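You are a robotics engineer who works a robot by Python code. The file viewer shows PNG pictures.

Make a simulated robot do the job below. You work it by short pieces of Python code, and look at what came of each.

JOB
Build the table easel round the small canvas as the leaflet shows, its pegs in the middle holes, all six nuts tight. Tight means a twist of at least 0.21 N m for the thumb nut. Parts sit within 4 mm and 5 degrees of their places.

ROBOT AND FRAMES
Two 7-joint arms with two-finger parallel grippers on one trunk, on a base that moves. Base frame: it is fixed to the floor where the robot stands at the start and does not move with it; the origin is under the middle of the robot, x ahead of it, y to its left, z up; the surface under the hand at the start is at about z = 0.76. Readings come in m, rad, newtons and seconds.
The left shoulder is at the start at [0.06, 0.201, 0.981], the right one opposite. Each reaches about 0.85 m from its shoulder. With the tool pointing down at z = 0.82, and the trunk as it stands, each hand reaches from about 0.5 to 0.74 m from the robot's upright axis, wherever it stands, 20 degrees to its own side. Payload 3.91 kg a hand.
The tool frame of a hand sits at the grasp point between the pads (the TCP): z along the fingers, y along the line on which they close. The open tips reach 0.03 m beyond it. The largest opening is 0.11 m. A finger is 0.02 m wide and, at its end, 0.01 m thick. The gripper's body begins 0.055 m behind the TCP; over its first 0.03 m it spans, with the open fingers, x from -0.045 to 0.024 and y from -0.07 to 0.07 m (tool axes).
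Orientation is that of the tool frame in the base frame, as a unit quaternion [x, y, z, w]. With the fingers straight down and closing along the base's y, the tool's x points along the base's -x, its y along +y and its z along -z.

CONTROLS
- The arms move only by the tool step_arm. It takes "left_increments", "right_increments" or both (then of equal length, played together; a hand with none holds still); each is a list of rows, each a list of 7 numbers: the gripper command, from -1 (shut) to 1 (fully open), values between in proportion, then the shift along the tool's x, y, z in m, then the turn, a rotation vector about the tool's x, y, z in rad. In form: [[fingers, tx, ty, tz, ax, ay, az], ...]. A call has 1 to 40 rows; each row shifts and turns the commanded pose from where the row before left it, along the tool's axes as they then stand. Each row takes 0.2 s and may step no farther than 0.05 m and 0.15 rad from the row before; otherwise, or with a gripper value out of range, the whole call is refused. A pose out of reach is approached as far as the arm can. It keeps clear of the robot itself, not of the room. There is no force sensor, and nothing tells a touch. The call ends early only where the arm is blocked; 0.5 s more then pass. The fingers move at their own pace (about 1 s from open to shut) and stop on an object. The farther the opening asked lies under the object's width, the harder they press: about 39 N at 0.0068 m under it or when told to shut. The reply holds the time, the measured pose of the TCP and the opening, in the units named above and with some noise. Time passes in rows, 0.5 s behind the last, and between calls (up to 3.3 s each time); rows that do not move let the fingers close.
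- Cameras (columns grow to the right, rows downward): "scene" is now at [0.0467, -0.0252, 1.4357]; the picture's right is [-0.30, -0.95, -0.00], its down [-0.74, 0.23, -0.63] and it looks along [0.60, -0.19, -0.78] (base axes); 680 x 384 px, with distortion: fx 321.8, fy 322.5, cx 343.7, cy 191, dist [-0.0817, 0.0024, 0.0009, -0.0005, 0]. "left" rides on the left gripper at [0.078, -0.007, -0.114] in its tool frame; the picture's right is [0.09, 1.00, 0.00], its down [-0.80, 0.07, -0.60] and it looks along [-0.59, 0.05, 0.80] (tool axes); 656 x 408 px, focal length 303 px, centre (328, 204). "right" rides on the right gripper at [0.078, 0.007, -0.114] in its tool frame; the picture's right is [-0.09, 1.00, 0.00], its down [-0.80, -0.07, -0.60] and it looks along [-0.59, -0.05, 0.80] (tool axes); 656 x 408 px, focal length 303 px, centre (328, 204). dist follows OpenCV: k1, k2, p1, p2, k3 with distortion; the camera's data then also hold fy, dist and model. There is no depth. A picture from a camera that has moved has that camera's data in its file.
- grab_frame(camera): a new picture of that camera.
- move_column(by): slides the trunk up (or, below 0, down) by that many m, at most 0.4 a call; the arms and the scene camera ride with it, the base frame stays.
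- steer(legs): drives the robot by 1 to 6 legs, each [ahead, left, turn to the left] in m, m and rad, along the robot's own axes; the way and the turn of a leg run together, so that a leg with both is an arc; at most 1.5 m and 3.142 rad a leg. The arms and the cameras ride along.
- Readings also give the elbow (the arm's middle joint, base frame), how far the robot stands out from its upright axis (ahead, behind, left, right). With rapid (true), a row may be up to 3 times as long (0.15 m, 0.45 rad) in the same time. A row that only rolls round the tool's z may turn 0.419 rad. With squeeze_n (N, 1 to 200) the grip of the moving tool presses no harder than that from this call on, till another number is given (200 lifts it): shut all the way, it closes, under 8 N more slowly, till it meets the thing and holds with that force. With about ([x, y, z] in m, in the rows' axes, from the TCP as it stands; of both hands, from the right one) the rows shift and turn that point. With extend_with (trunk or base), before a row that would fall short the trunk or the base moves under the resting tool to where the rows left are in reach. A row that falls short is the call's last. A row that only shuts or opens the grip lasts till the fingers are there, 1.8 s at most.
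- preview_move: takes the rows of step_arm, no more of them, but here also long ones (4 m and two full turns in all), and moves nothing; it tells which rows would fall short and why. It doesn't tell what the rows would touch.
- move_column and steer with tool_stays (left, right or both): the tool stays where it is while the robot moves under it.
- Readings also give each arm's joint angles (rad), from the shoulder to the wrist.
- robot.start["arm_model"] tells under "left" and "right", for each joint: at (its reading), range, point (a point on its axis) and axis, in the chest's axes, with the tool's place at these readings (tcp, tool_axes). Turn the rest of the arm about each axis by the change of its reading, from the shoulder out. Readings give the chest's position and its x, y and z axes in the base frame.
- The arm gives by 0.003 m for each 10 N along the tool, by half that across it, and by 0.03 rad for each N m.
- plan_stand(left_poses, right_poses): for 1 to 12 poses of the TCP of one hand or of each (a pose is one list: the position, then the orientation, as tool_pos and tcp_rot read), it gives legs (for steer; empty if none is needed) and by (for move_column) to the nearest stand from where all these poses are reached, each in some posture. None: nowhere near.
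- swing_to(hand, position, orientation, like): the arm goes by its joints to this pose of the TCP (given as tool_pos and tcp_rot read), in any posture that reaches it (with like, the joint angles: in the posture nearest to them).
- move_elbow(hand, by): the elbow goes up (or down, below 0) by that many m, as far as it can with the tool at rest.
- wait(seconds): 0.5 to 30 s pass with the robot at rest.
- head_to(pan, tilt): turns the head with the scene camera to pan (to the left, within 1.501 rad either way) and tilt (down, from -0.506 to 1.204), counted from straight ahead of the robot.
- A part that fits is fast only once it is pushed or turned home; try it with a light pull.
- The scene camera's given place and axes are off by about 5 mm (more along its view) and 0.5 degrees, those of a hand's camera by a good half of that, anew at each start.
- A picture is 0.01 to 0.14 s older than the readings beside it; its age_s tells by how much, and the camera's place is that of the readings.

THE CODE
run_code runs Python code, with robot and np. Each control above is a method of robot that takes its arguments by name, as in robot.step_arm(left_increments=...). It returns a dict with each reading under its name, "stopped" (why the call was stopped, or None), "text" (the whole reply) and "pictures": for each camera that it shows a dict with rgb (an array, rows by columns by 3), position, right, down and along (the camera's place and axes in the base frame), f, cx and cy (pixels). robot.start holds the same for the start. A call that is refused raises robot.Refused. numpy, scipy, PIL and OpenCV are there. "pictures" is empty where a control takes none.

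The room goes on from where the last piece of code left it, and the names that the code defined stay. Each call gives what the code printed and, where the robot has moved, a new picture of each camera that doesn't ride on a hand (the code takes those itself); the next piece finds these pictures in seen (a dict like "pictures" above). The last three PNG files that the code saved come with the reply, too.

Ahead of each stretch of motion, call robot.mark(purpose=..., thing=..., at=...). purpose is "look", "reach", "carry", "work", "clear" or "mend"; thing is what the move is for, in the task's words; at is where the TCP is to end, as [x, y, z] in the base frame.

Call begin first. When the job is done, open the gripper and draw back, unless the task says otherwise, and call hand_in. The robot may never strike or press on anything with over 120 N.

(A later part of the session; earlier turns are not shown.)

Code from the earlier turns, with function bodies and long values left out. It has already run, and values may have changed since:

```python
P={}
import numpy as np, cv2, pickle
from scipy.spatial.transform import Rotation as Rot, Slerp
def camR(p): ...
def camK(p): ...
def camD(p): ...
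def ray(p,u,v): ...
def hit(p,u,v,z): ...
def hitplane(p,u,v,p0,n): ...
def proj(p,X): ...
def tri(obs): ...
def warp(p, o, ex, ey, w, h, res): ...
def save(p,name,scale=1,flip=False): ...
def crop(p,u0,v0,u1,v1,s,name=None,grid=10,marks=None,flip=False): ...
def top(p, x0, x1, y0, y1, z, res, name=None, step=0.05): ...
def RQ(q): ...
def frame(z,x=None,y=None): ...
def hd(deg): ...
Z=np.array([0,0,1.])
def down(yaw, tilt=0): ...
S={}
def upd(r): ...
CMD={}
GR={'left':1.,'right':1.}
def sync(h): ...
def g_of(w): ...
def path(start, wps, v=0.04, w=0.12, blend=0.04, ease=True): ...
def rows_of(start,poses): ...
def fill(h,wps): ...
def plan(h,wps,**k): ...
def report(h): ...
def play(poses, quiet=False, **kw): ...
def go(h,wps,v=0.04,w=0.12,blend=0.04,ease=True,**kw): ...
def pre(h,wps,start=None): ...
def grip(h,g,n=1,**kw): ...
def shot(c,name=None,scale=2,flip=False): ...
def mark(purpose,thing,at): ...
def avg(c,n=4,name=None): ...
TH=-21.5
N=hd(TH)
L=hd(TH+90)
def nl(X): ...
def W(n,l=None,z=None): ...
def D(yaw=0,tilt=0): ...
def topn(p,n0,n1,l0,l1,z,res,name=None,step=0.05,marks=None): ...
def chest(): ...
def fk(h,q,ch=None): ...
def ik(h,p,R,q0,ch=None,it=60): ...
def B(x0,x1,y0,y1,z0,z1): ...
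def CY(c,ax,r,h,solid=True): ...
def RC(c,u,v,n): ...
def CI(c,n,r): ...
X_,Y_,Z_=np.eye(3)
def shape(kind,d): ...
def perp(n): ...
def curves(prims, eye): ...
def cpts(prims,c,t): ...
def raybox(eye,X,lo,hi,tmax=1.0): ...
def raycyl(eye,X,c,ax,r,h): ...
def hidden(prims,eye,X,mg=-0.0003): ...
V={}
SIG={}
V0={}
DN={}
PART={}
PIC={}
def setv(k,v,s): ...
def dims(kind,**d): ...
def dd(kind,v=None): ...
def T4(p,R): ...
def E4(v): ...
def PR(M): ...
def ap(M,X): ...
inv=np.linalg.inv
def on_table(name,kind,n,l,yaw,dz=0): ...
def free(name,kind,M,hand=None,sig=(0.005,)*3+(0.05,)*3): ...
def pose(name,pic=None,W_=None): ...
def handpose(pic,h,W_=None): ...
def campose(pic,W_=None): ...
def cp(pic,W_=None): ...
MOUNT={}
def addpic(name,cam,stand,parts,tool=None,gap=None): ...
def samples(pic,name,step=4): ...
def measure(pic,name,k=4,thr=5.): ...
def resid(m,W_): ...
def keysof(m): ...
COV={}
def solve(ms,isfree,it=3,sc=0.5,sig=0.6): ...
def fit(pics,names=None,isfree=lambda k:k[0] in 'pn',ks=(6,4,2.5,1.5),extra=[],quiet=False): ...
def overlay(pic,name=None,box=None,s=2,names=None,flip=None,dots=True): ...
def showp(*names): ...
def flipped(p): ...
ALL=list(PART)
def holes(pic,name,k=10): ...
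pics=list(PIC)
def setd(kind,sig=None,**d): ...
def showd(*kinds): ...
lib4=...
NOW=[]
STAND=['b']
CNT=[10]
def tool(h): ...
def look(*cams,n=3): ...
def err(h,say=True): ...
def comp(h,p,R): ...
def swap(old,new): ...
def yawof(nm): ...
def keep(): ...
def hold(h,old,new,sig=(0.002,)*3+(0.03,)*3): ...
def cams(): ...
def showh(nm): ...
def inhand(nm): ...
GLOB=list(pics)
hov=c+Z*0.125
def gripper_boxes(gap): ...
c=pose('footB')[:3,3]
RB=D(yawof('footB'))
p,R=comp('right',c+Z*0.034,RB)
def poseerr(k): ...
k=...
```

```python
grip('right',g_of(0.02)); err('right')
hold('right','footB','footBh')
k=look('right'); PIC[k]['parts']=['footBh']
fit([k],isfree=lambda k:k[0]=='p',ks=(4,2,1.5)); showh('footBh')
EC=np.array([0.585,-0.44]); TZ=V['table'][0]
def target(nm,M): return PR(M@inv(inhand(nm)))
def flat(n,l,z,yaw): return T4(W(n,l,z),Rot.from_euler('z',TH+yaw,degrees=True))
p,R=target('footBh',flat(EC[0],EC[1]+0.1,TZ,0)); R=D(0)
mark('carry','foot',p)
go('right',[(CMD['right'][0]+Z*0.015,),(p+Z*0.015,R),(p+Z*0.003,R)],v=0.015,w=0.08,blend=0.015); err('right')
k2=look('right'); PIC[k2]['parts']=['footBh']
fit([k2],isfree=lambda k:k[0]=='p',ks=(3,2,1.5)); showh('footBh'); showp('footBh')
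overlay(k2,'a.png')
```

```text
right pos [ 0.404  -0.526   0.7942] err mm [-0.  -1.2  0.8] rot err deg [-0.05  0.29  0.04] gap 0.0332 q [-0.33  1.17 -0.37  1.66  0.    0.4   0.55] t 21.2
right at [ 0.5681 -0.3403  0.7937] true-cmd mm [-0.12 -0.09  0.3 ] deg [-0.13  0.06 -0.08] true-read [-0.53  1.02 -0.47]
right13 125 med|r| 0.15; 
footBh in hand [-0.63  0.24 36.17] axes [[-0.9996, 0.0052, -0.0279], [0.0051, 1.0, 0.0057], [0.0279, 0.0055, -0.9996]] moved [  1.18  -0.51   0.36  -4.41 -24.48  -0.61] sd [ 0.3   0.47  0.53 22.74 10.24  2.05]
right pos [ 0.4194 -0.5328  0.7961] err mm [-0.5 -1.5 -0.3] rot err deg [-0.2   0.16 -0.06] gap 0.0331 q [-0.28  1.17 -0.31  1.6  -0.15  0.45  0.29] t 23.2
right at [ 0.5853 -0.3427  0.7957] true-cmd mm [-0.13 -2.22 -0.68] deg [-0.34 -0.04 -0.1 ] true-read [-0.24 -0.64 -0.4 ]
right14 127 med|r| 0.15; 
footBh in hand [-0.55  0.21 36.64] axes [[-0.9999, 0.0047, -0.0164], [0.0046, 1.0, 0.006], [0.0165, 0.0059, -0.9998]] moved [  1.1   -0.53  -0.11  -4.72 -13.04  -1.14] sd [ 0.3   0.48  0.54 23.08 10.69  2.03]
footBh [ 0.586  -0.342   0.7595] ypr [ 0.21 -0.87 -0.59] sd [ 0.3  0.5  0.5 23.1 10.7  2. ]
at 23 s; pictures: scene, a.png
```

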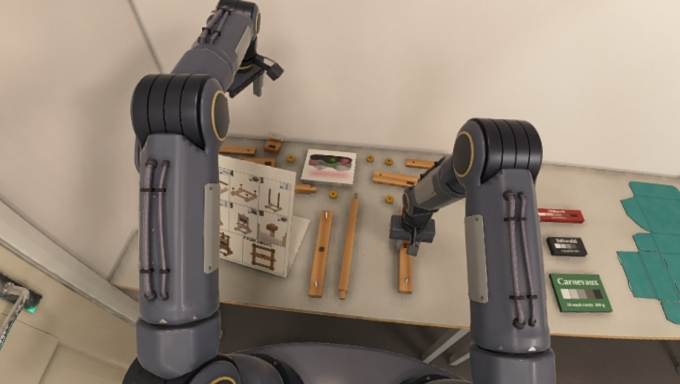

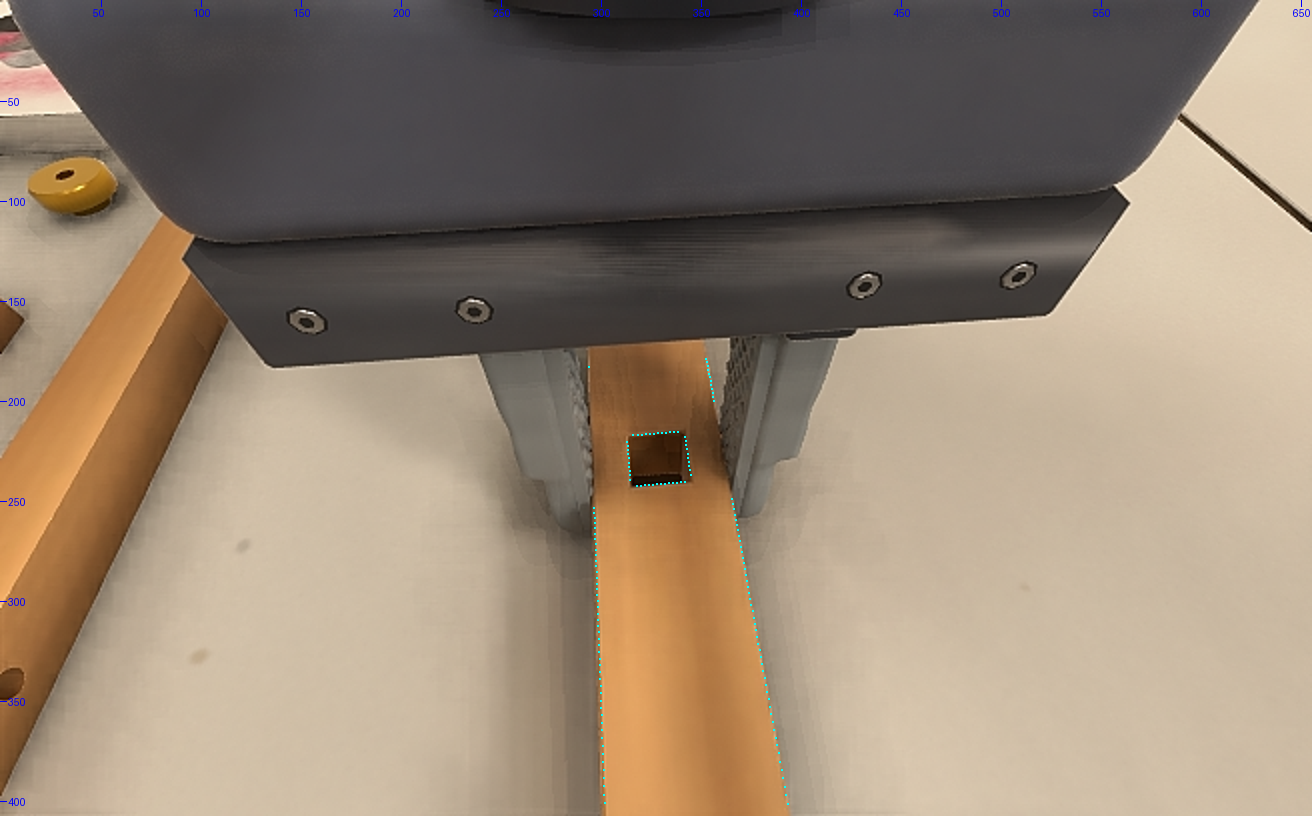

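```python
go('right',[(CMD['right'][0]-Z*0.003,)],v=0.01,ease=False); err('right')
M=tool('right')@inhand('footBh'); c=nl(M[:3,3]); print(c)
mark('clear','foot',CMD['right'][0]+Z*0.09)
grip('right',g_of(0.056))
on_table('footL','foot',c[0],c[1],0); swap('footBh','footL')
cA=pose('footA')[:3,3]; RA=D(yawof('footA'))
mark('reach','second foot',cA+Z*0.034)
p0=CMD['right'][0]
go('right',[(p0+Z*0.10,),(cA+Z*0.125-L*0.012-N*0.01,RA)],v=0.035); err('right')
k=look('right','scene'); GLOB+=k
fit(k,names=['footL'],isfree=lambda k:k[0]=='p',ks=(4,2))
fit(k,isfree=lambda k:k[0]=='n',ks=(3,2)); showp('footL')
overlay(k[0],'a.png')
```

```text
right pos [ 0.4195 -0.5335  0.7942] err mm [-0.4 -2.2  0.8] rot err deg [-0.18  0.27 -0.06] gap 0.0331 q [-0.28  1.18 -0.31  1.59 -0.15  0.45  0.29] t 23.8
right at [ 0.5864 -0.3422  0.7942] true-cmd mm [ 1.04 -1.74  0.83] deg [-0.26  0.02 -0.08] true-read [0.59 0.45 0.01]
[ 0.587  -0.3421  0.7576]
right pos [ 0.4197 -0.5327  0.7933] err mm [-0.2 -1.4 -0.1] rot err deg [-0.2   0.16 -0.06] gap 0.0562 q [-0.28  1.18 -0.31  1.6  -0.15  0.44  0.29] t 24.6
right pos [ 0.4571 -0.3113  0.8832] err mm [ 1.4 -2.3  1. ] rot err deg [-0.07  0.25  0.09] gap 0.0562 q [-0.77  1.19 -0.26  1.46 -0.05  0.72  0.67] t 27.4
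right at [ 0.5388 -0.1219  0.8825] true-cmd mm [ 1.55 -1.32  0.31] deg [-0.16  0.09  0.15] true-read [-0.62  0.25 -0.71]
right15 191 med|r| 0.18; scene15 23 med|r| 0.80; 
right15 513 med|r| 0.31; scene15 268 med|r| 0.29; 
footL [ 0.5864 -0.3428  0.7572] ypr [0.23 0.   0.  ] sd [0.2 0.1 2.1]
at 27 s; pictures: scene, a.png
```

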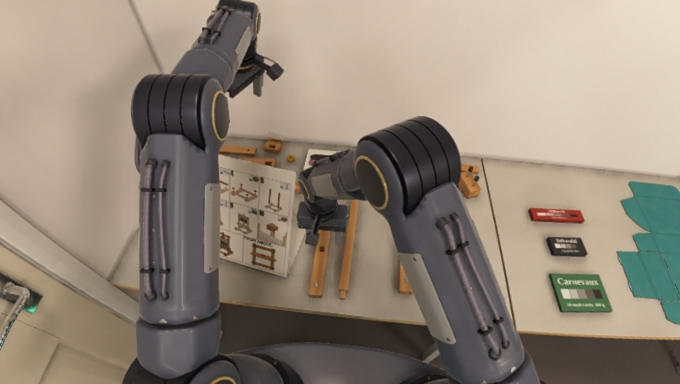

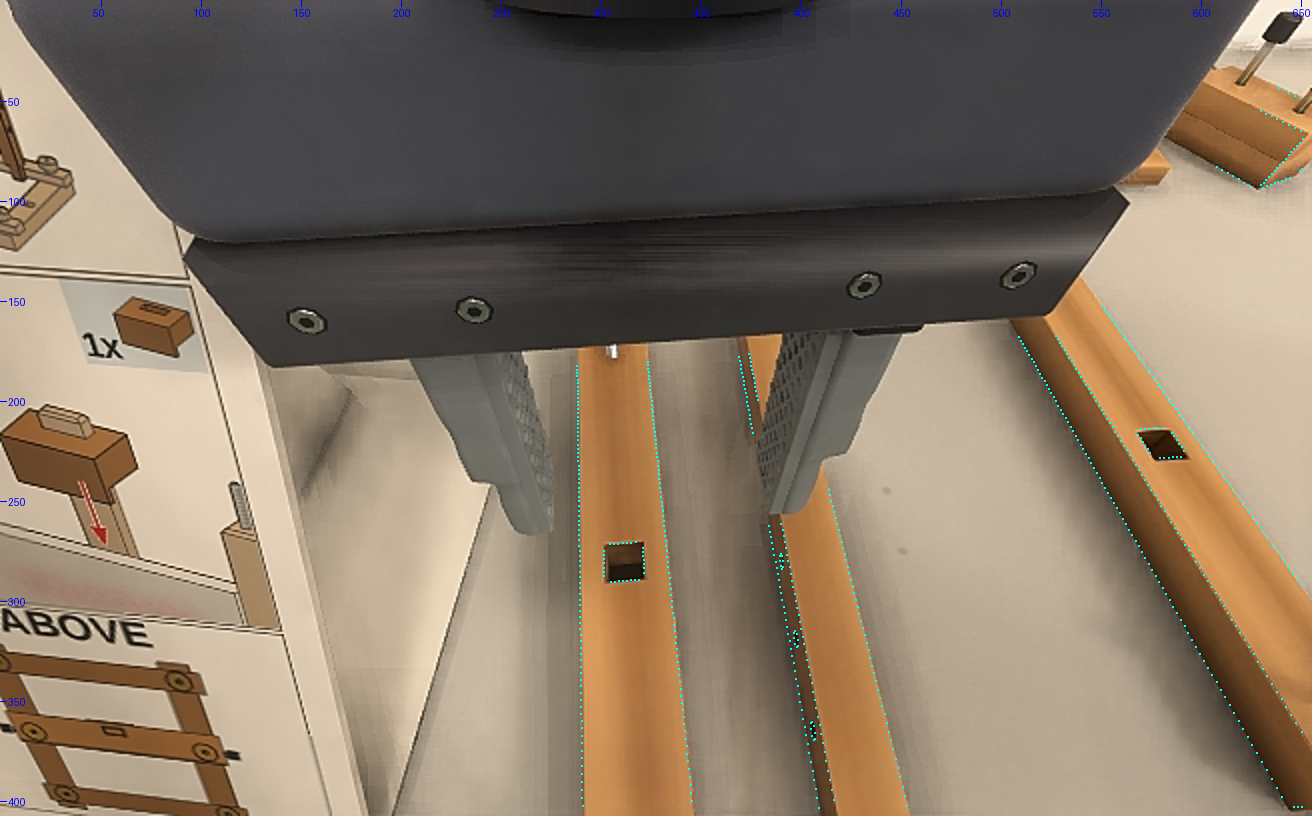

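```python
LBR=np.array([0.4182,-0.1923,0.7627]); LTR=np.array([0.5491,-0.271,1.0205]); LBL=hit(cp('scene0'),204.5,205,0.7627)
eu=LBR-LBL; eu/=np.linalg.norm(eu); ev=LTR-LBR; ev-=eu*(ev@eu); ev/=np.linalg.norm(ev); en=np.cross(eu,ev); LEAF=T4(LBL,np.stack([eu,ev,en],1)); print(nl(LBL),np.linalg.norm(LBR-LBL))
GLOB.remove('scene15')
PIC['right13']['parts']=['footBh']; GLOB+=['right13']
for k in GLOB:
    if PIC[k]['cam']!='scene': SIG['n:'+k][:]=[0.0005]*3+[0.001]*3
def pinned(nm,h,M):   # a held part lies midway between the pads and square to them
    free(nm,PART[nm]['kind'],M,hand=h,sig=[0.003,0.00005,0.003,0.0007,0.01,0.0007])
pinned('footBh','right',T4([-0.0005,0,0.0365],Rot.from_euler('y',180,degrees=True)))
ms=fit(GLOB,isfree=lambda k:k[0]!='f',ks=(2.5,1.5,1.5)); cams(); showd('foot'); showp('footA','footL'); showh('footBh')
cA=pose('footA')[:3,3]; RA=D(yawof('footA'),15)
pg=cA+Z*0.0355-hd(TH+yawof('footA'))*0.006
go('right',[(pg+Z*0.035-N*0.008,RA),(pg,RA)],v=0.025,w=0.1); err('right')
k=look('right'); GLOB.append(k)
grip('right',g_of(0.02)); err('right')
hold('right','footA','footAh')
k=look('right'); fit([k],names=['footAh'],isfree=lambda k:k[0]=='p',ks=(4,2,1.5)); showh('footAh')
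overlay(k,'a.png')
```

```text
[0.5259 0.3874 0.7627] 0.4183840354308106
scene0 245 med|r| 0.13; scene2 235 med|r| 0.15; left0 351 med|r| 0.10; right0 377 med|r| 0.10; scene4 401 med|r| 0.14; left3 353 med|r| 0.10; right3 565 med|r| 0.10; left4 609 med|r| 0.09; right4 772 med|r| 0.13; right11 566 med|r| 0.13; right12 360 med|r| 0.17; right15 510 med|r| 0.14; right13 130 med|r| 0.20; 
table
[ 0.7572  0.0004 -0.0001]
('left', array([-2.59, -4.12, -3.42, -0.15,  6.55, -4.74]))
('right', array([ 0.34, -0.4 , -3.34, -0.67,  5.  ,  2.09]))
('scene', array([  3.07,   1.86,   1.79,   5.77,   4.45, -12.97]))
foot L=259.5 W=33.4 H=21.1 sx=105.6 rs=2.1 hs=22.8 m=15.0 my=15.2 mx=0.3
footA [ 0.5474 -0.1092  0.7572] ypr [1.28 0.   0.  ] sd [0.4 0.3 1.5]
footL [ 0.5854 -0.3422  0.7572] ypr [0.21 0.   0.  ] sd [0.5 0.4 2.7]
footBh in hand [-0.23  0.   36.37] axes [[-1.0, 0.0002, -0.0064], [0.0002, 1.0, 0.0], [0.0064, 0.0, -1.0]] moved [-0.27  0.    0.13 -0.03 -6.43  0.25] sd [0.54 0.05 1.12 0.7  7.64 0.67]
right pos [ 0.4632 -0.2999  0.7928] err mm [-0.5  0.2  0.1] rot err deg [-0.17  0.32 -0.15] gap 0.0562 q [-0.92  1.44 -0.41  1.52 -0.07  0.29  0.85] t 29.0
right at [ 0.5415 -0.1095  0.7909] true-cmd mm [ 0.09 -0.14 -1.74] deg [-0.33  0.04 -0.12] true-read [ 0.61 -0.19 -1.87]
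right pos [ 0.4635 -0.3009  0.7911] err mm [-0.2 -0.8 -1.6] rot err deg [-0.18  0.32 -0.03] gap 0.0331 q [-0.92  1.44 -0.41  1.52 -0.07  0.29  0.85] t 29.7
right at [ 0.5414 -0.1097  0.7903] true-cmd mm [-0.01 -0.38 -2.33] deg [-0.36  0.09 -0.1 ] true-read [-0.14  0.39 -0.76]
right17 139 med|r| 0.17; 
footAh in hand [ 2.01  0.26 34.45] axes [[-0.9691, 0.0022, 0.2466], [-0.0004, 0.9999, -0.0103], [-0.2466, -0.0101, -0.9691]] moved [  0.9   -0.35  -0.64   3.73 -10.91   0.54] sd [ 0.45  0.4   0.46 19.12  7.66  1.85]
at 30 s; pictures: scene, a.png
```

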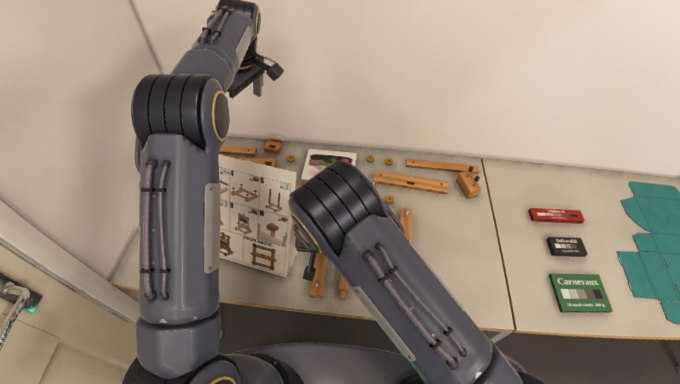

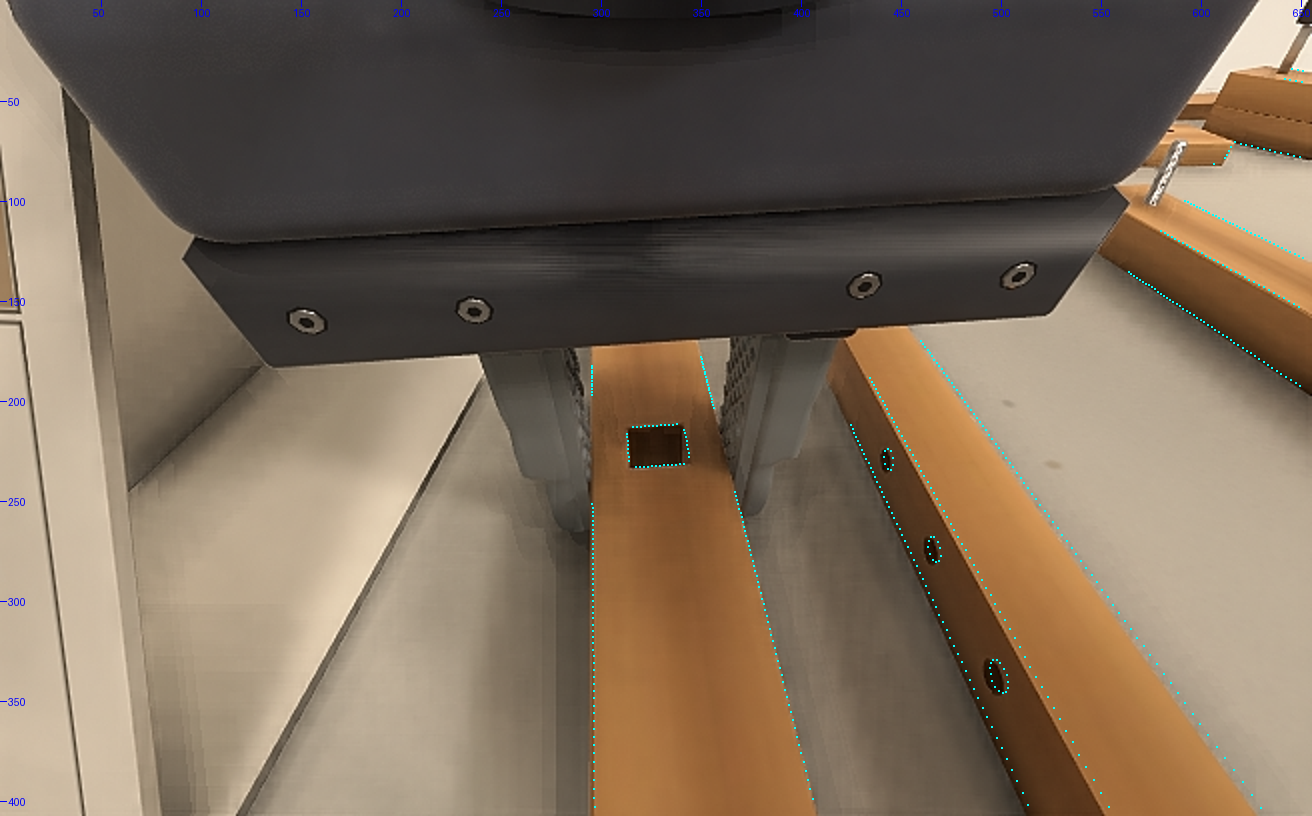

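```python
GLOB.append(k)
M=inhand('footAh'); x=M[:3,0].copy(); x[1]=0; x/=np.linalg.norm(x); M2=T4([M[0,3],0,M[2,3]],np.stack([x,Y_,np.cross(x,Y_)],1)); pinned('footAh','right',M2)
ms=fit(GLOB,isfree=lambda k:k[0]!='f',ks=(2,1.5),quiet=True); cams(); showd('foot'); showp('footL'); showh('footAh')
TZ=V['table'][0]
MT=pose('footL')@T4([0,-0.2,0],np.eye(3))
p,R=target('footAh',MT); R=D(yawof('footL'),15)
mark('carry','second foot',p)
p0=CMD['right'][0]
go('right',[(p0+Z*0.04-L*0.006,),(p0+Z*0.075-L*0.06,),(p+Z*0.075+L*0.05,R),(p+Z*0.035,R),(p+Z*0.006,R)],v=0.035,blend=0.05); err('right')
k=look('right','scene')
fit(k[:1],isfree=lambda k:k[0]=='n' or k=='p:footAh',ks=(3,2,1.5)); showh('footAh'); poseerr(k[0])
def rel(a,b,pic=None):
    M=inv(pose(a,pic))@pose(b,pic); print(b,'in',a,(M[:3,3]*1000).round(2),'ypr',Rot.from_matrix(M[:3,:3]).as_euler('ZYX',degrees=True).round(2)); return M
rel('footL','footAh',k[0])
overlay(k[0],'a.png'); overlay(k[1],'b.png',(350,170,520,330),5)
```

```text
table
[ 0.7571  0.0004 -0.0002]
('left', array([-2.88, -3.86, -3.37, -0.54,  6.45, -4.32]))
('right', array([ 0.38,  0.14, -3.67, -0.1 ,  4.65,  2.4 ]))
('scene', array([  2.4 ,   1.19,   1.26,   5.35,   5.08, -12.5 ]))
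foot L=259.7 W=33.4 H=21.4 sx=105.7 rs=2.1 hs=22.7 m=15.1 my=15.1 mx=0.3
footL [ 0.5855 -0.3423  0.7571] ypr [0.11 0.   0.  ] sd [0.4 0.3 2.3]
footAh in hand [ 1.9  -0.   34.22] axes [[-0.9687, 0.0002, 0.2483], [0.0002, 1.0, -0.0], [-0.2483, -0.0, -0.9687]] moved [ 0.04 -0.    0.25  0.01  1.74  0.17] sd [0.59 0.04 0.95 0.69 6.39 0.65]
right pos [ 0.341  -0.7182  0.7978] err mm [ 0.8 -1.4  1.1] rot err deg [ 0.14 -0.    0.01] gap 0.0331 q [ 0.25  0.95 -0.24  1.77 -0.47  0.07  0.07] t 34.3
right at [ 0.5796 -0.5431  0.7978] true-cmd mm [ 0.38 -0.82  1.05] deg [ 0.02 -0.18 -0.1 ] true-read [-0.88  0.15  0.  ]
right18 379 med|r| 0.25; 
footAh in hand [ 1.87 -0.   34.65] axes [[-0.9675, 0.0, 0.253], [0.0, 1.0, -0.0], [-0.253, -0.0, -0.9675]] moved [ 0.18 -0.   -0.16  0.02  6.59  0.01] sd [0.4  0.04 0.41 0.69 6.05 0.62]
right18 | -cam [-0.32 -0.37 -0.92] [-0.07 -0.01  0.06] | -read [-1.2  -0.21 -0.92] [-0.19 -0.25 -0.05] | -cmd [ 0.06 -1.19  0.13] [-0.05 -0.19 -0.04] sd [0.22 0.21 0.21]
footAh in footL [   0.68 -201.23    5.83] ypr [-0.04 -0.54 -0.05]
at 34 s; pictures: scene, a.png, b.png
```

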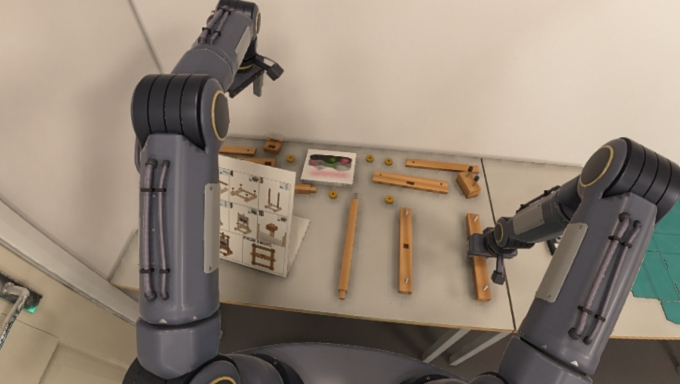

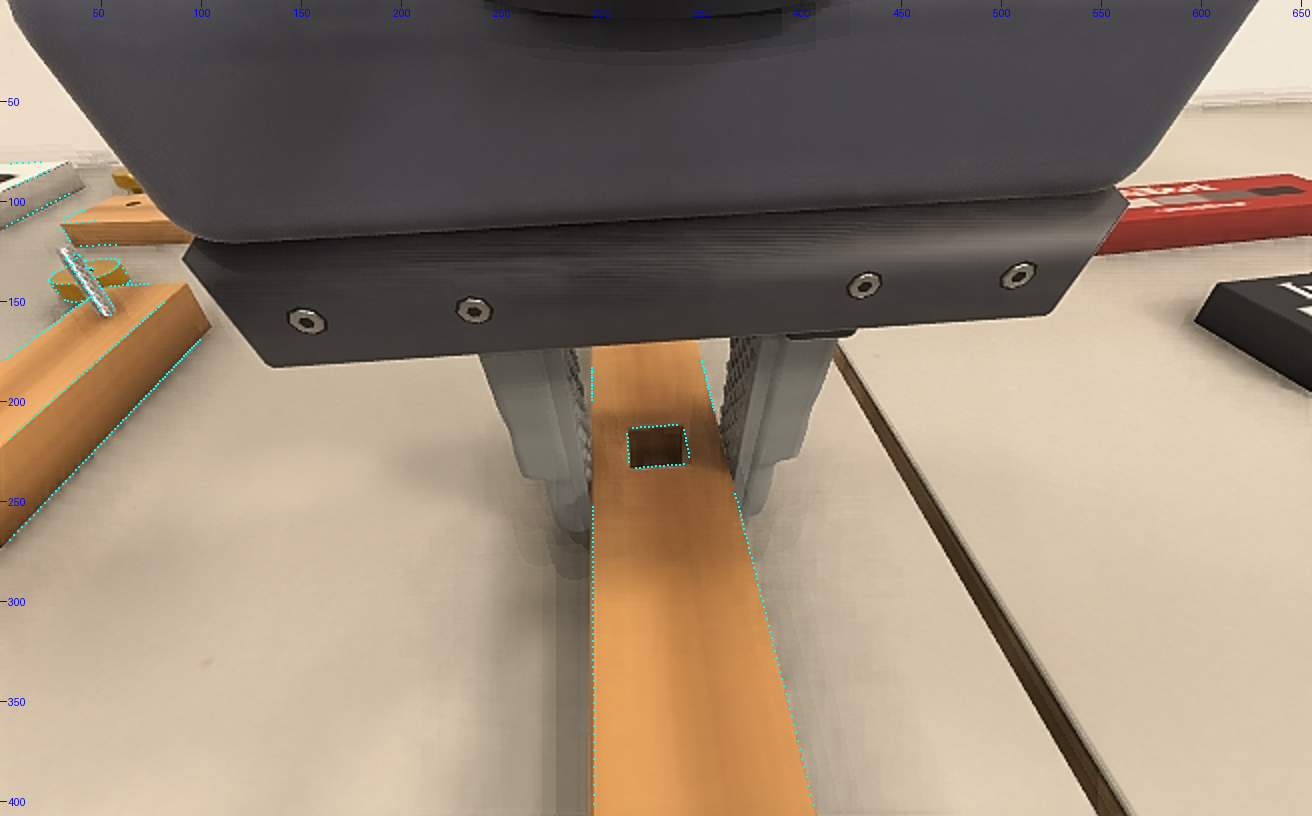

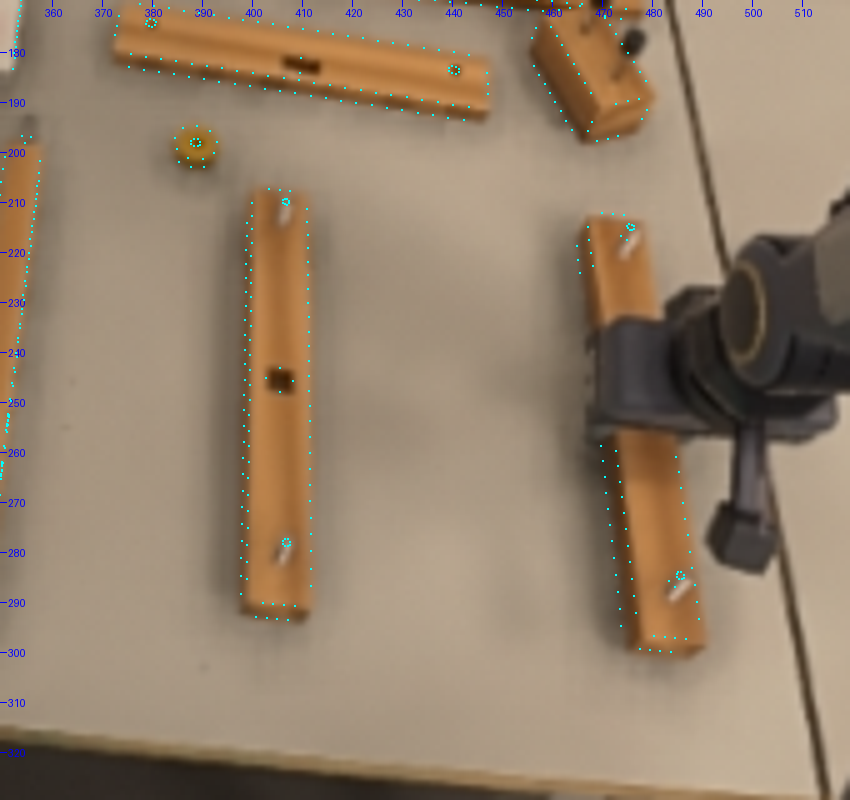

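```python
GLOB.append(k[0])
go('right',[(CMD['right'][0]+W(-0.0007,0.0012,-0.0045),)],v=0.003,ease=False); err('right')
k=look('right','scene')
fit(k[:1],isfree=lambda k:k[0]=='n' or k=='p:footAh',ks=(3,2,1.5)); showh('footAh'); poseerr(k[0]); rel('footL','footAh',k[0])
GLOB.append(k[0])
def relfit(pic,a,bs,ks=(2.5,1.5),sig=(0.003,0.003,0.0003,0.002,0.002,0.02)):
    # fits copies of the parts freely in one picture and gives their poses in a's frame
    I=PIC[pic]; old=I['parts']; new=list(old)
    for nm in [a]+bs:
        free('_'+nm,PART[nm]['kind'],pose(nm,pic),sig=sig); new[new.index(nm)]='_'+nm
    I['parts']=new
    fit([pic],names=['_'+x for x in [a]+bs],isfree=lambda k:k[0]=='p',ks=ks,quiet=True)
    out=[rel('_'+a,'_'+b) for b in bs]; I['parts']=old; return out
fit(k[1:],isfree=lambda k:k[0]=='n',ks=(3,2,1.5)); print(V['n:'+k[1]]*1000)
relfit(k[1],'footL',['footAh'])
```

```text
right pos [ 0.3417 -0.7167  0.7933] err mm [ 1.7 -1.2  1.1] rot err deg [ 0.14 -0.    0.01] gap 0.0331 q [ 0.24  0.96 -0.25  1.76 -0.47  0.05  0.08] t 35.0
right at [ 0.5803 -0.5413  0.7936] true-cmd mm [ 1.73 -0.23  1.35] deg [ 0.03 -0.23 -0.12] true-read [-0.34  0.3   0.3 ]
right19 296 med|r| 0.29; 
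footAh in hand [ 1.89 -0.   34.59] axes [[-0.9676, 0.0, 0.2525], [0.0, 1.0, -0.0], [-0.2525, -0.0, -0.9676]] moved [ 0.15 -0.   -0.11  0.01  6.07  0.01] sd [0.4  0.04 0.41 0.69 6.05 0.62]
right19 | -cam [-0.36  0.32 -0.09] [ 0.01 -0.01  0.1 ] | -read [-0.7   0.62  0.21] [-0.09 -0.3  -0.04] | -cmd [1.36 0.09 1.26] [ 0.04 -0.25 -0.03] sd [0.24 0.23 0.23]
footAh in footL [   1.29 -198.69    2.51] ypr [-0.03 -0.62  0.04]
scene19 410 med|r| 0.16; 
[-0.0506 -0.0353  0.1183  0.3148 -0.5616 -0.1266]
_footAh in _footL [  -2.14 -199.53    2.54] ypr [ 0.12 -0.61  0.03]
at 35 s; pictures: scene
```

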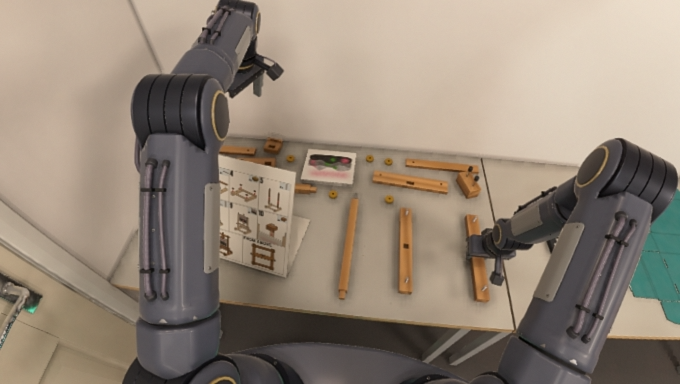

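```python
go('right',[(CMD['right'][0]+W(-0.0008,-0.0009,-0.003),)],v=0.002,ease=False); err('right')
k=look('right','scene')
fit(k[:1],isfree=lambda k:k[0]=='n' or k=='p:footAh',ks=(3,2,1.5)); poseerr(k[0]); rel('footL','footAh',k[0])
GLOB.append(k[0])
fit(k[1:],isfree=lambda k:k[0]=='n',ks=(3,2,1.5)); print(V['n:'+k[1]]*1000)
relfit(k[1],'footL',['footAh'])
overlay(k[1],'b.png',(385,195,510,310),9); overlay(k[0],'a.png',(0,90,150,290),6)
```

```text
right pos [ 0.3402 -0.7168  0.7906] err mm [ 1.3 -0.8  1.4] rot err deg [-0.08  0.04 -0.01] gap 0.0331 q [ 0.24  0.97 -0.25  1.76 -0.47  0.06  0.08] t 35.5
right at [ 0.5798 -0.5412  0.7913] true-cmd mm [2.04 0.72 2.07] deg [-0.09  0.03 -0.1 ] true-read [0.53 0.99 0.72]
right20 366 med|r| 0.27; 
right20 | -cam [-0.36 -0.15 -0.77] [-0.08  0.03  0.08] | -read [ 0.17  0.84 -0.05] [-0.08  0.06 -0.  ] | -cmd [1.68 0.57 1.3 ] [-0.17  0.07 -0.02] sd [0.24 0.21 0.21]
footAh in footL [   0.65 -199.23   -0.52] ypr [-0.02 -0.31 -0.17]
scene20 408 med|r| 0.14; 
[-0.04   -0.0415  0.1097  0.2566 -0.5362 -0.2058]
_footAh in _footL [  -1.83 -199.28    0.23] ypr [ 0.11 -0.34 -0.09]
at 36 s; pictures: scene, b.png, a.png
```

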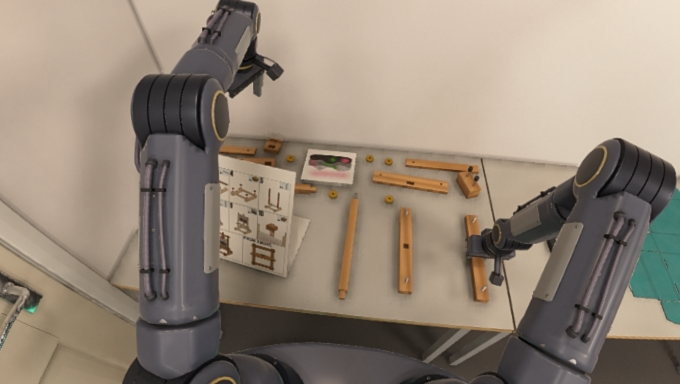

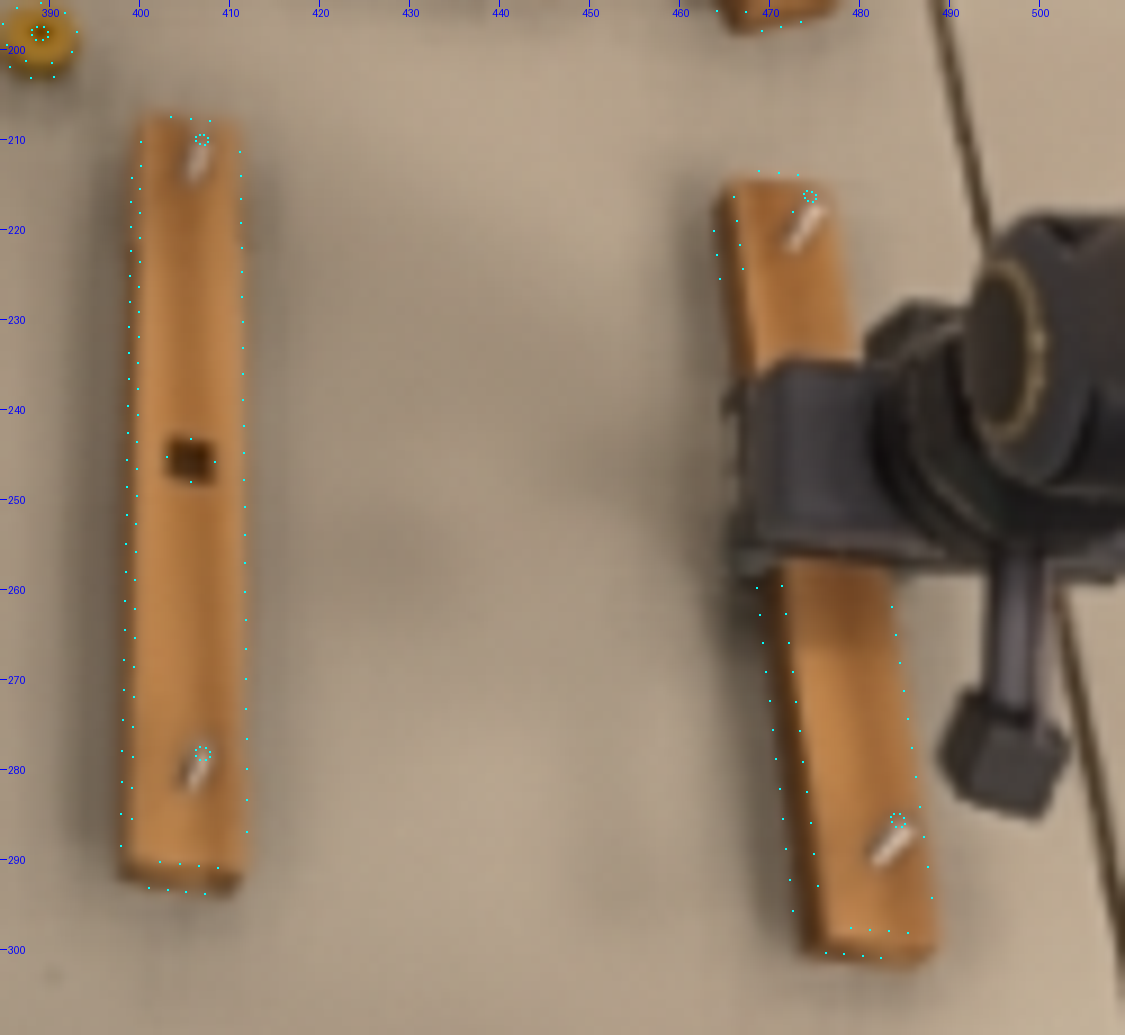

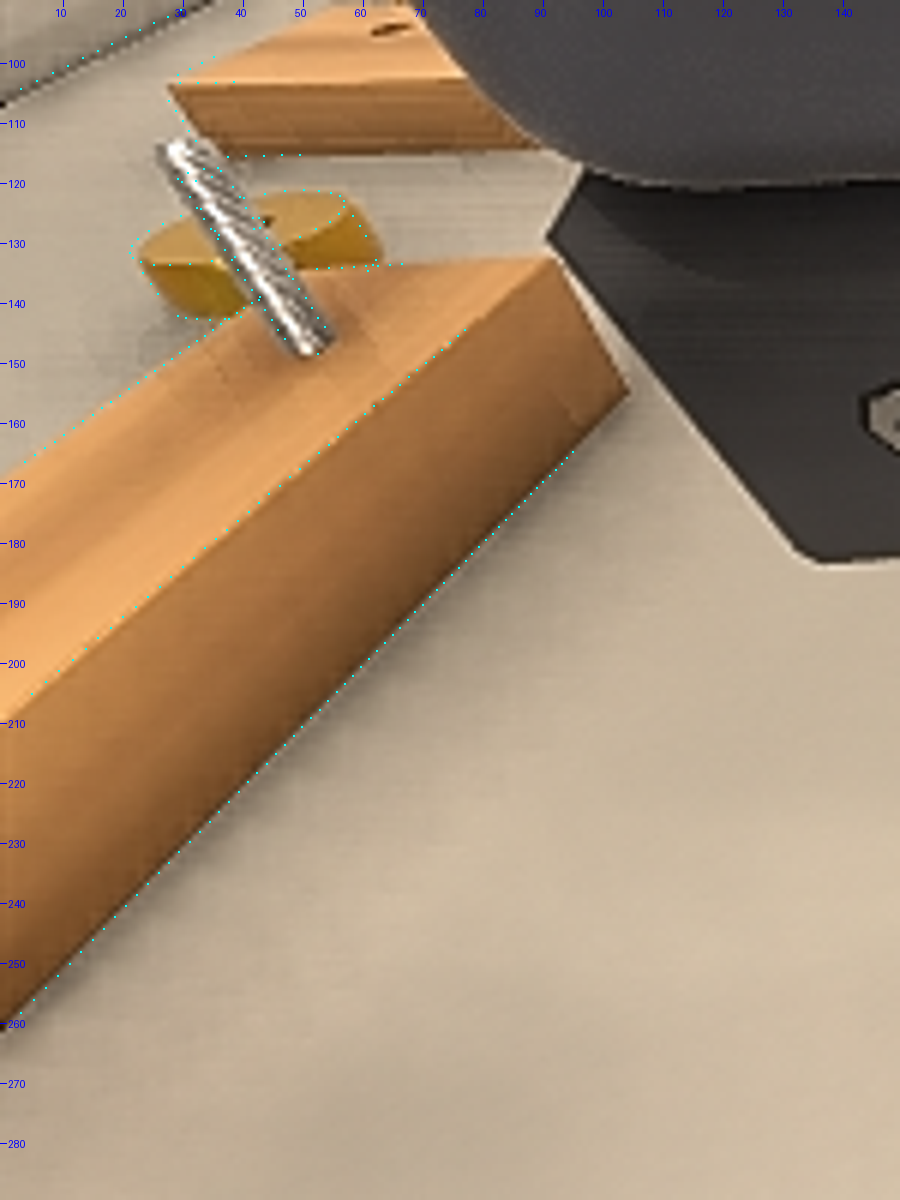

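```python
_shape0=shape
def shape(kind,d): return _shape0(kind.rstrip('2'),d)
DN['foot2']=DN['foot']; setv('d:foot2',V['d:foot'],0.0001); SIG['d:foot2'][DN['foot'].index('mx')]=0.003
for nm in('footA','footAh'): PART[nm]['kind']='foot2'
PIC['scene20']['mask']=[[(0,0),(222,0),(222,384),(0,384)],[(465,232),(680,120),(680,384),(500,384),(484,262),(465,260)]]
GLOB.append('scene20')
ms=fit(GLOB,isfree=lambda k:k[0]!='f',ks=(2,1.5,1.5)); cams(); showd('foot','foot2'); showp('footL'); showh('footAh')
for kk in('right18','right19','right20','scene20'): rel('footL','footAh',kk)
for kk in GLOB:
    if PIC[kk]['cam']=='right': poseerr(kk)
```

```text
scene0 246 med|r| 0.13; scene2 236 med|r| 0.14; left0 348 med|r| 0.12; right0 360 med|r| 0.12; scene4 403 med|r| 0.13; left3 350 med|r| 0.11; right3 554 med|r| 0.11; left4 611 med|r| 0.08; right4 769 med|r| 0.13; right11 561 med|r| 0.17; right12 358 med|r| 0.20; right15 503 med|r| 0.14; right13 127 med|r| 0.20; right16 446 med|r| 0.13; right17 427 med|r| 0.10; right18 384 med|r| 0.20; right19 307 med|r| 0.24; right20 368 med|r| 0.22; scene20 399 med|r| 0.13; 
table
[ 0.7578  0.0002 -0.0004]
('left', array([-2.84, -3.83, -3.95, -1.67,  7.57, -4.69]))
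('right', array([ 0.2 , -0.03, -4.22, -0.8 ,  5.77,  1.47]))
('scene', array([  2.58,   1.48,   1.2 ,   5.99,   4.52, -13.49]))
foot L=260.0 W=33.3 H=21.4 sx=106.1 rs=2.0 hs=22.3 m=15.1 my=15.1 mx=-0.0
foot2 L=259.7 W=33.4 H=21.3 sx=105.7 rs=2.0 hs=22.7 m=15.1 my=15.1 mx=0.4
footL [ 0.5858 -0.3418  0.7578] ypr [0.28 0.   0.  ] sd [0.4 0.2 1.7]
footAh in hand [ 2.33 -0.   34.09] axes [[-0.967, 0.0007, 0.2548], [0.0006, 1.0, -0.0002], [-0.2548, -0.0, -0.967]] moved [-0.4  -0.    0.27  0.03  8.52  0.66] sd [0.46 0.04 0.86 0.69 3.82 0.59]
footAh in footL [  -0.5  -201.66    6.09] ypr [-0.23 -0.4  -0.03]
footAh in footL [   0.1  -199.31    2.52] ypr [-0.2  -0.51  0.08]
footAh in footL [  -0.82 -199.46   -0.4 ] ypr [-0.16 -0.2  -0.12]
footAh in footL [  -0.47 -199.54   -0.02] ypr [-0.23 -0.2  -0.09]
right0 | -cam [ 0.57  1.24 -0.09] [ 0.02 -0.02  0.04] sd [0.42 0.42 0.4 ]
right3 | -cam [0.19 0.73 0.29] [ 0.04  0.02 -0.01] sd [0.4  0.37 0.43]
right4 | -cam [ 0.15 -0.    0.76] [ 0.08 -0.02 -0.03] sd [0.4  0.38 0.41]
right11 | -cam [ 0.33 -0.14  0.02] [ 0.   -0.01 -0.1 ] | -read [ 0.4   0.02 -0.9 ] [-0.15  0.   -0.17] | -cmd [-0.33  0.57 -1.96] [-0.26 -0.11  0.28] sd [0.27 0.22 0.27]
right12 | -cam [-0.33 -0.33 -0.55] [-0.04  0.06  0.07] | -read [-0.85  0.65 -1.05] [-0.02 -0.07 -0.05] | -cmd [-0.46 -0.68 -0.68] [-0.17  0.06 -0.01] sd [0.26 0.21 0.23]
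right15 | -cam [-0.32  0.83 -0.13] [ 0.03  0.04 -0.07] | -read [-0.94  1.08 -0.84] [ 0.03 -0.07 -0.01] | -cmd [ 1.22 -0.49  0.18] [-0.13  0.13  0.08] sd [0.27 0.19 0.28]
right13 | -cam [ 0. -0. -0.] [0. 0. 0.] | -read [-0.53  1.02 -0.47] [ 0.02 -0.19 -0.12] | -cmd [-0.12 -0.09  0.3 ] [-0.13  0.06 -0.08] sd [0.5 0.5 0.5]
right16 | -cam [ 0.14 -0.16  0.34] [0.01 0.02 0.06] | -read [ 0.74 -0.35 -1.53] [-0.05 -0.17  0.08] | -cmd [ 0.23 -0.3  -1.4 ] [-0.32  0.06 -0.06] sd [0.19 0.18 0.2 ]
right17 | -cam [ 0.16 -0.25  0.14] [-0.    0.01  0.05] | -read [ 0.03  0.14 -0.62] [-0.07 -0.13 -0.01] | -cmd [ 0.16 -0.63 -2.19] [-0.36  0.1  -0.05] sd [0.2  0.19 0.23]
right18 | -cam [ 0.02 -0.31 -0.4 ] [-0.05  0.02 -0.01] | -read [-0.86 -0.15 -0.4 ] [-0.16 -0.22 -0.12] | -cmd [ 0.4  -1.13  0.65] [-0.03 -0.17 -0.1 ] sd [0.24 0.24 0.23]
right19 | -cam [-0.1   0.18  0.23] [ 0.05 -0.04  0.05] | -read [-0.44  0.48  0.53] [-0.05 -0.32 -0.09] | -cmd [ 1.62 -0.05  1.58] [ 0.08 -0.27 -0.07] sd [0.25 0.25 0.25]
right20 | -cam [-0.35  0.09 -0.39] [-0.03 -0.    0.07] | -read [0.18 1.08 0.34] [-0.03  0.02 -0.02] | -cmd [1.69 0.81 1.69] [-0.12  0.03 -0.03] sd [0.25 0.24 0.23]
at 36 s; pictures: none, as the robot has not moved
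```

```python
for nm in('footA','footAh'): PART[nm]['kind']='foot'
M=pose('footAh','right20'); c=nl(M[:3,3])
mark('clear','second foot',CMD['right'][0]+Z*0.1)
grip('right',g_of(0.052))
on_table('footR','foot',c[0],c[1],0.1); swap('footAh','footR')
p0=CMD['right'][0]
pv=W(0.585,-0.50,0.97)
mark('reach','slat',pv)
go('right',[(p0+Z*0.07,),(pv,D(75,8))],w=0.14); err('right')
k=look('right','scene')
fit(k[:1],isfree=lambda k:k[0]=='n' or k=='p:footR',ks=(4,2,1.5)); rel('footL','footR'); poseerr(k[0])
overlay(k[0],'a.png')
r=upd(robot.wait(seconds=1.0)); err('right')
k2=look('right'); fit([k2],isfree=lambda k:k[0]=='n',ks=(3,2,1.5)); poseerr(k2)
a=P[k[0]]['rgb'][:200].mean(2).astype(np.float32); b=P[k2]['rgb'][:200].mean(2).astype(np.float32); print(cv2.phaseCorrelate(a[:130],b[:130]))
```

```text
right pos [ 0.3383 -0.7194  0.7914] err mm [-0.6 -3.4  2.2] rot err deg [-0.16  0.17 -0.14] gap 0.0518 q [ 0.25  0.97 -0.25  1.76 -0.47  0.06  0.08] t 36.4
right pos [ 0.3612 -0.6774  0.9713] err mm [0.2 2.2 1.3] rot err deg [-0.   -0.09 -0.02] gap 0.0523 q [ 0.52  0.63  0.43  1.67 -0.6   0.89 -1.1 ] t 39.5
right at [ 0.5839 -0.4986  0.9702] true-cmd mm [-1.09  1.36  0.17] deg [ 0.1  -0.08 -0.05] true-read [-0.42 -0.75 -1.13]
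right21 645 med|r| 0.15; 
footR in footL [  -2.77 -199.78    0.09] ypr [-0.35  0.    0.  ]
right21 | -cam [ 0.37 -0.58  0.27] [-0.08 -0.07 -0.07] | -read [-0.06 -1.34 -0.87] [-0.01 -0.06 -0.11] | -cmd [-0.72  0.78  0.43] [ 0.02 -0.14 -0.12] sd [0.17 0.2  0.15]
right at [ 0.584  -0.4985  0.9697] true-cmd mm [-0.97  1.53 -0.33] deg [ 0.13 -0.01 -0.03] true-read [-0.55 -0.79 -1.13]
right22 637 med|r| 0.15; 
right22 | -cam [ 0.4  -0.59  0.3 ] [-0.09 -0.07 -0.07] | -read [-0.14 -1.38 -0.83] [-0.06 -0.08 -0.09] | -cmd [-0.56  0.94 -0.03] [ 0.04 -0.08 -0.1 ] sd [0.15 0.16 0.15]
((0.20598644134821598, 0.5131539438485646), 0.9721671932100105)
at 40 s; pictures: scene, a.png
```

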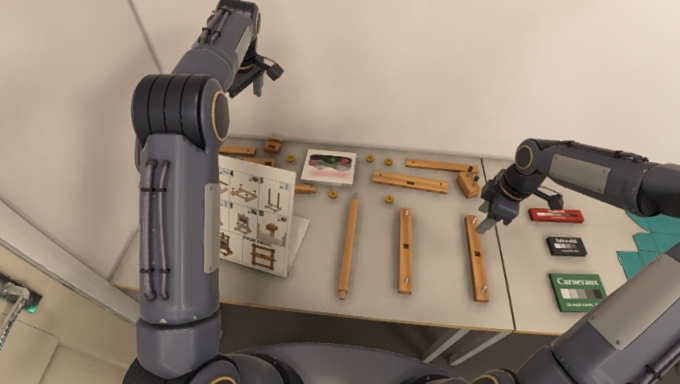

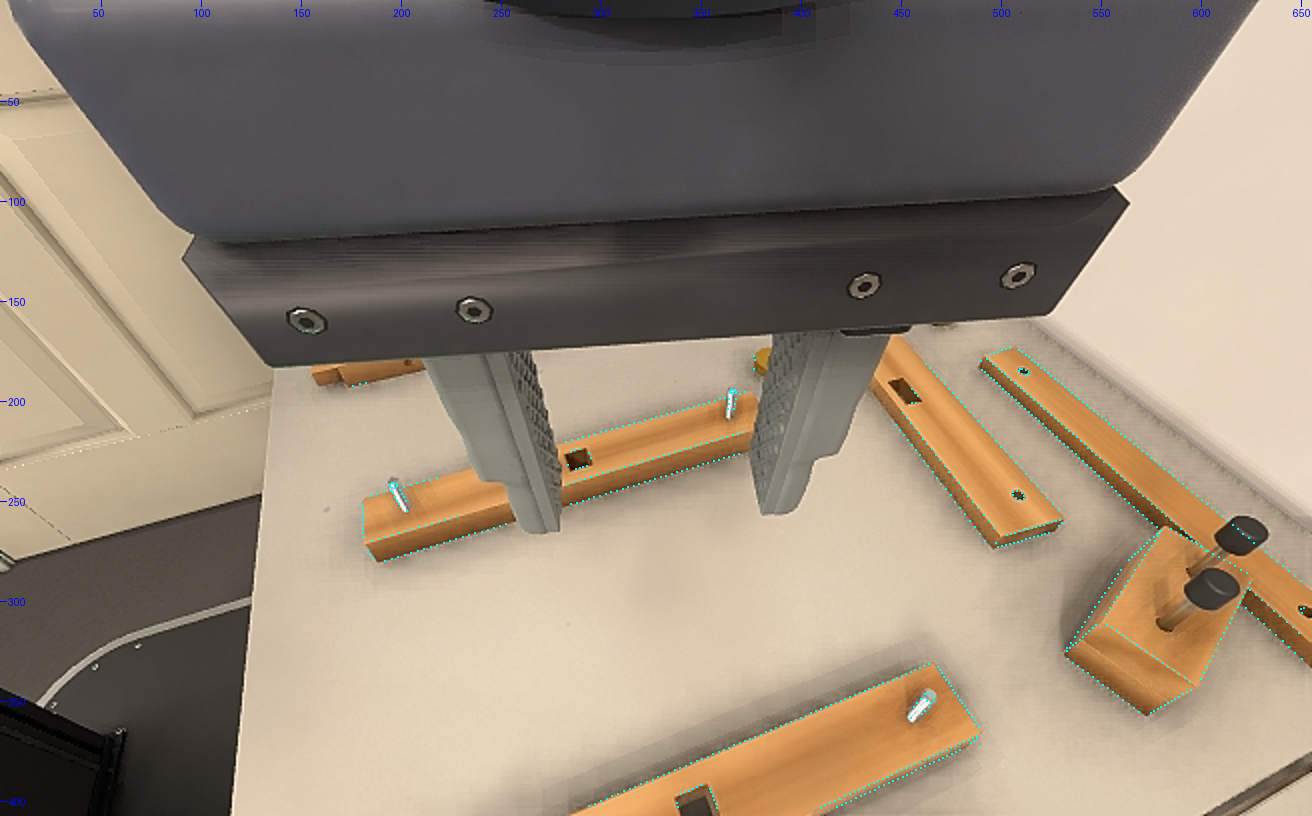

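```python
GLOB+=[k[0]]
for i in range(6):
    r=upd(robot.wait(seconds=0.5)); print(r['time_s'],S['right_q'],r['chest position'],end=' '); err('right')
err('left')
```

```text
41.0 [ 0.522  0.634  0.431  1.67  -0.6    0.894 -1.1  ] [0.0082, -0.2356, 1.1311] right at [ 0.5841 -0.4986  0.9697] true-cmd mm [-0.92  1.44 -0.32] deg [ 0.13 -0.01 -0.03] true-read [-0.5  -0.88 -1.12]
41.5 [ 0.522  0.634  0.431  1.67  -0.6    0.894 -1.1  ] [0.0082, -0.2356, 1.1311] right at [ 0.5841 -0.4986  0.9697] true-cmd mm [-0.92  1.44 -0.32] deg [ 0.13 -0.01 -0.03] true-read [-0.5  -0.88 -1.12]
42.0 [ 0.522  0.634  0.431  1.67  -0.6    0.894 -1.1  ] [0.0082, -0.2356, 1.1311] right at [ 0.5841 -0.4986  0.9697] true-cmd mm [-0.92  1.43 -0.33] deg [ 0.13 -0.01 -0.03] true-read [-0.5  -0.88 -1.13]
42.5 [ 0.522  0.634  0.431  1.67  -0.6    0.894 -1.1  ] [0.0082, -0.2356, 1.1311] right at [ 0.5841 -0.4986  0.9697] true-cmd mm [-0.92  1.43 -0.33] deg [ 0.13 -0.01 -0.03] true-read [-0.5  -0.88 -1.13]
43.0 [ 0.522  0.634  0.431  1.67  -0.6    0.894 -1.1  ] [0.0082, -0.2356, 1.1311] right at [ 0.5841 -0.4986  0.9697] true-cmd mm [-0.93  1.43 -0.33] deg [ 0.13 -0.01 -0.03] true-read [-0.5  -0.88 -1.13]
43.5 [ 0.522  0.634  0.431  1.67  -0.6    0.894 -1.1  ] [0.0082, -0.2356, 1.1311] right at [ 0.5841 -0.4986  0.9697] true-cmd mm [-0.92  1.44 -0.32] deg [ 0.13 -0.01 -0.03] true-read [-0.5  -0.88 -1.12]
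left at [0.7442 0.1031 1.115 ] true-cmd mm [-0.79  3.07  0.02] deg [0.05 0.03 0.23] true-read [ 0.27  1.77 -1.48]
at 44 s; pictures: scene
```

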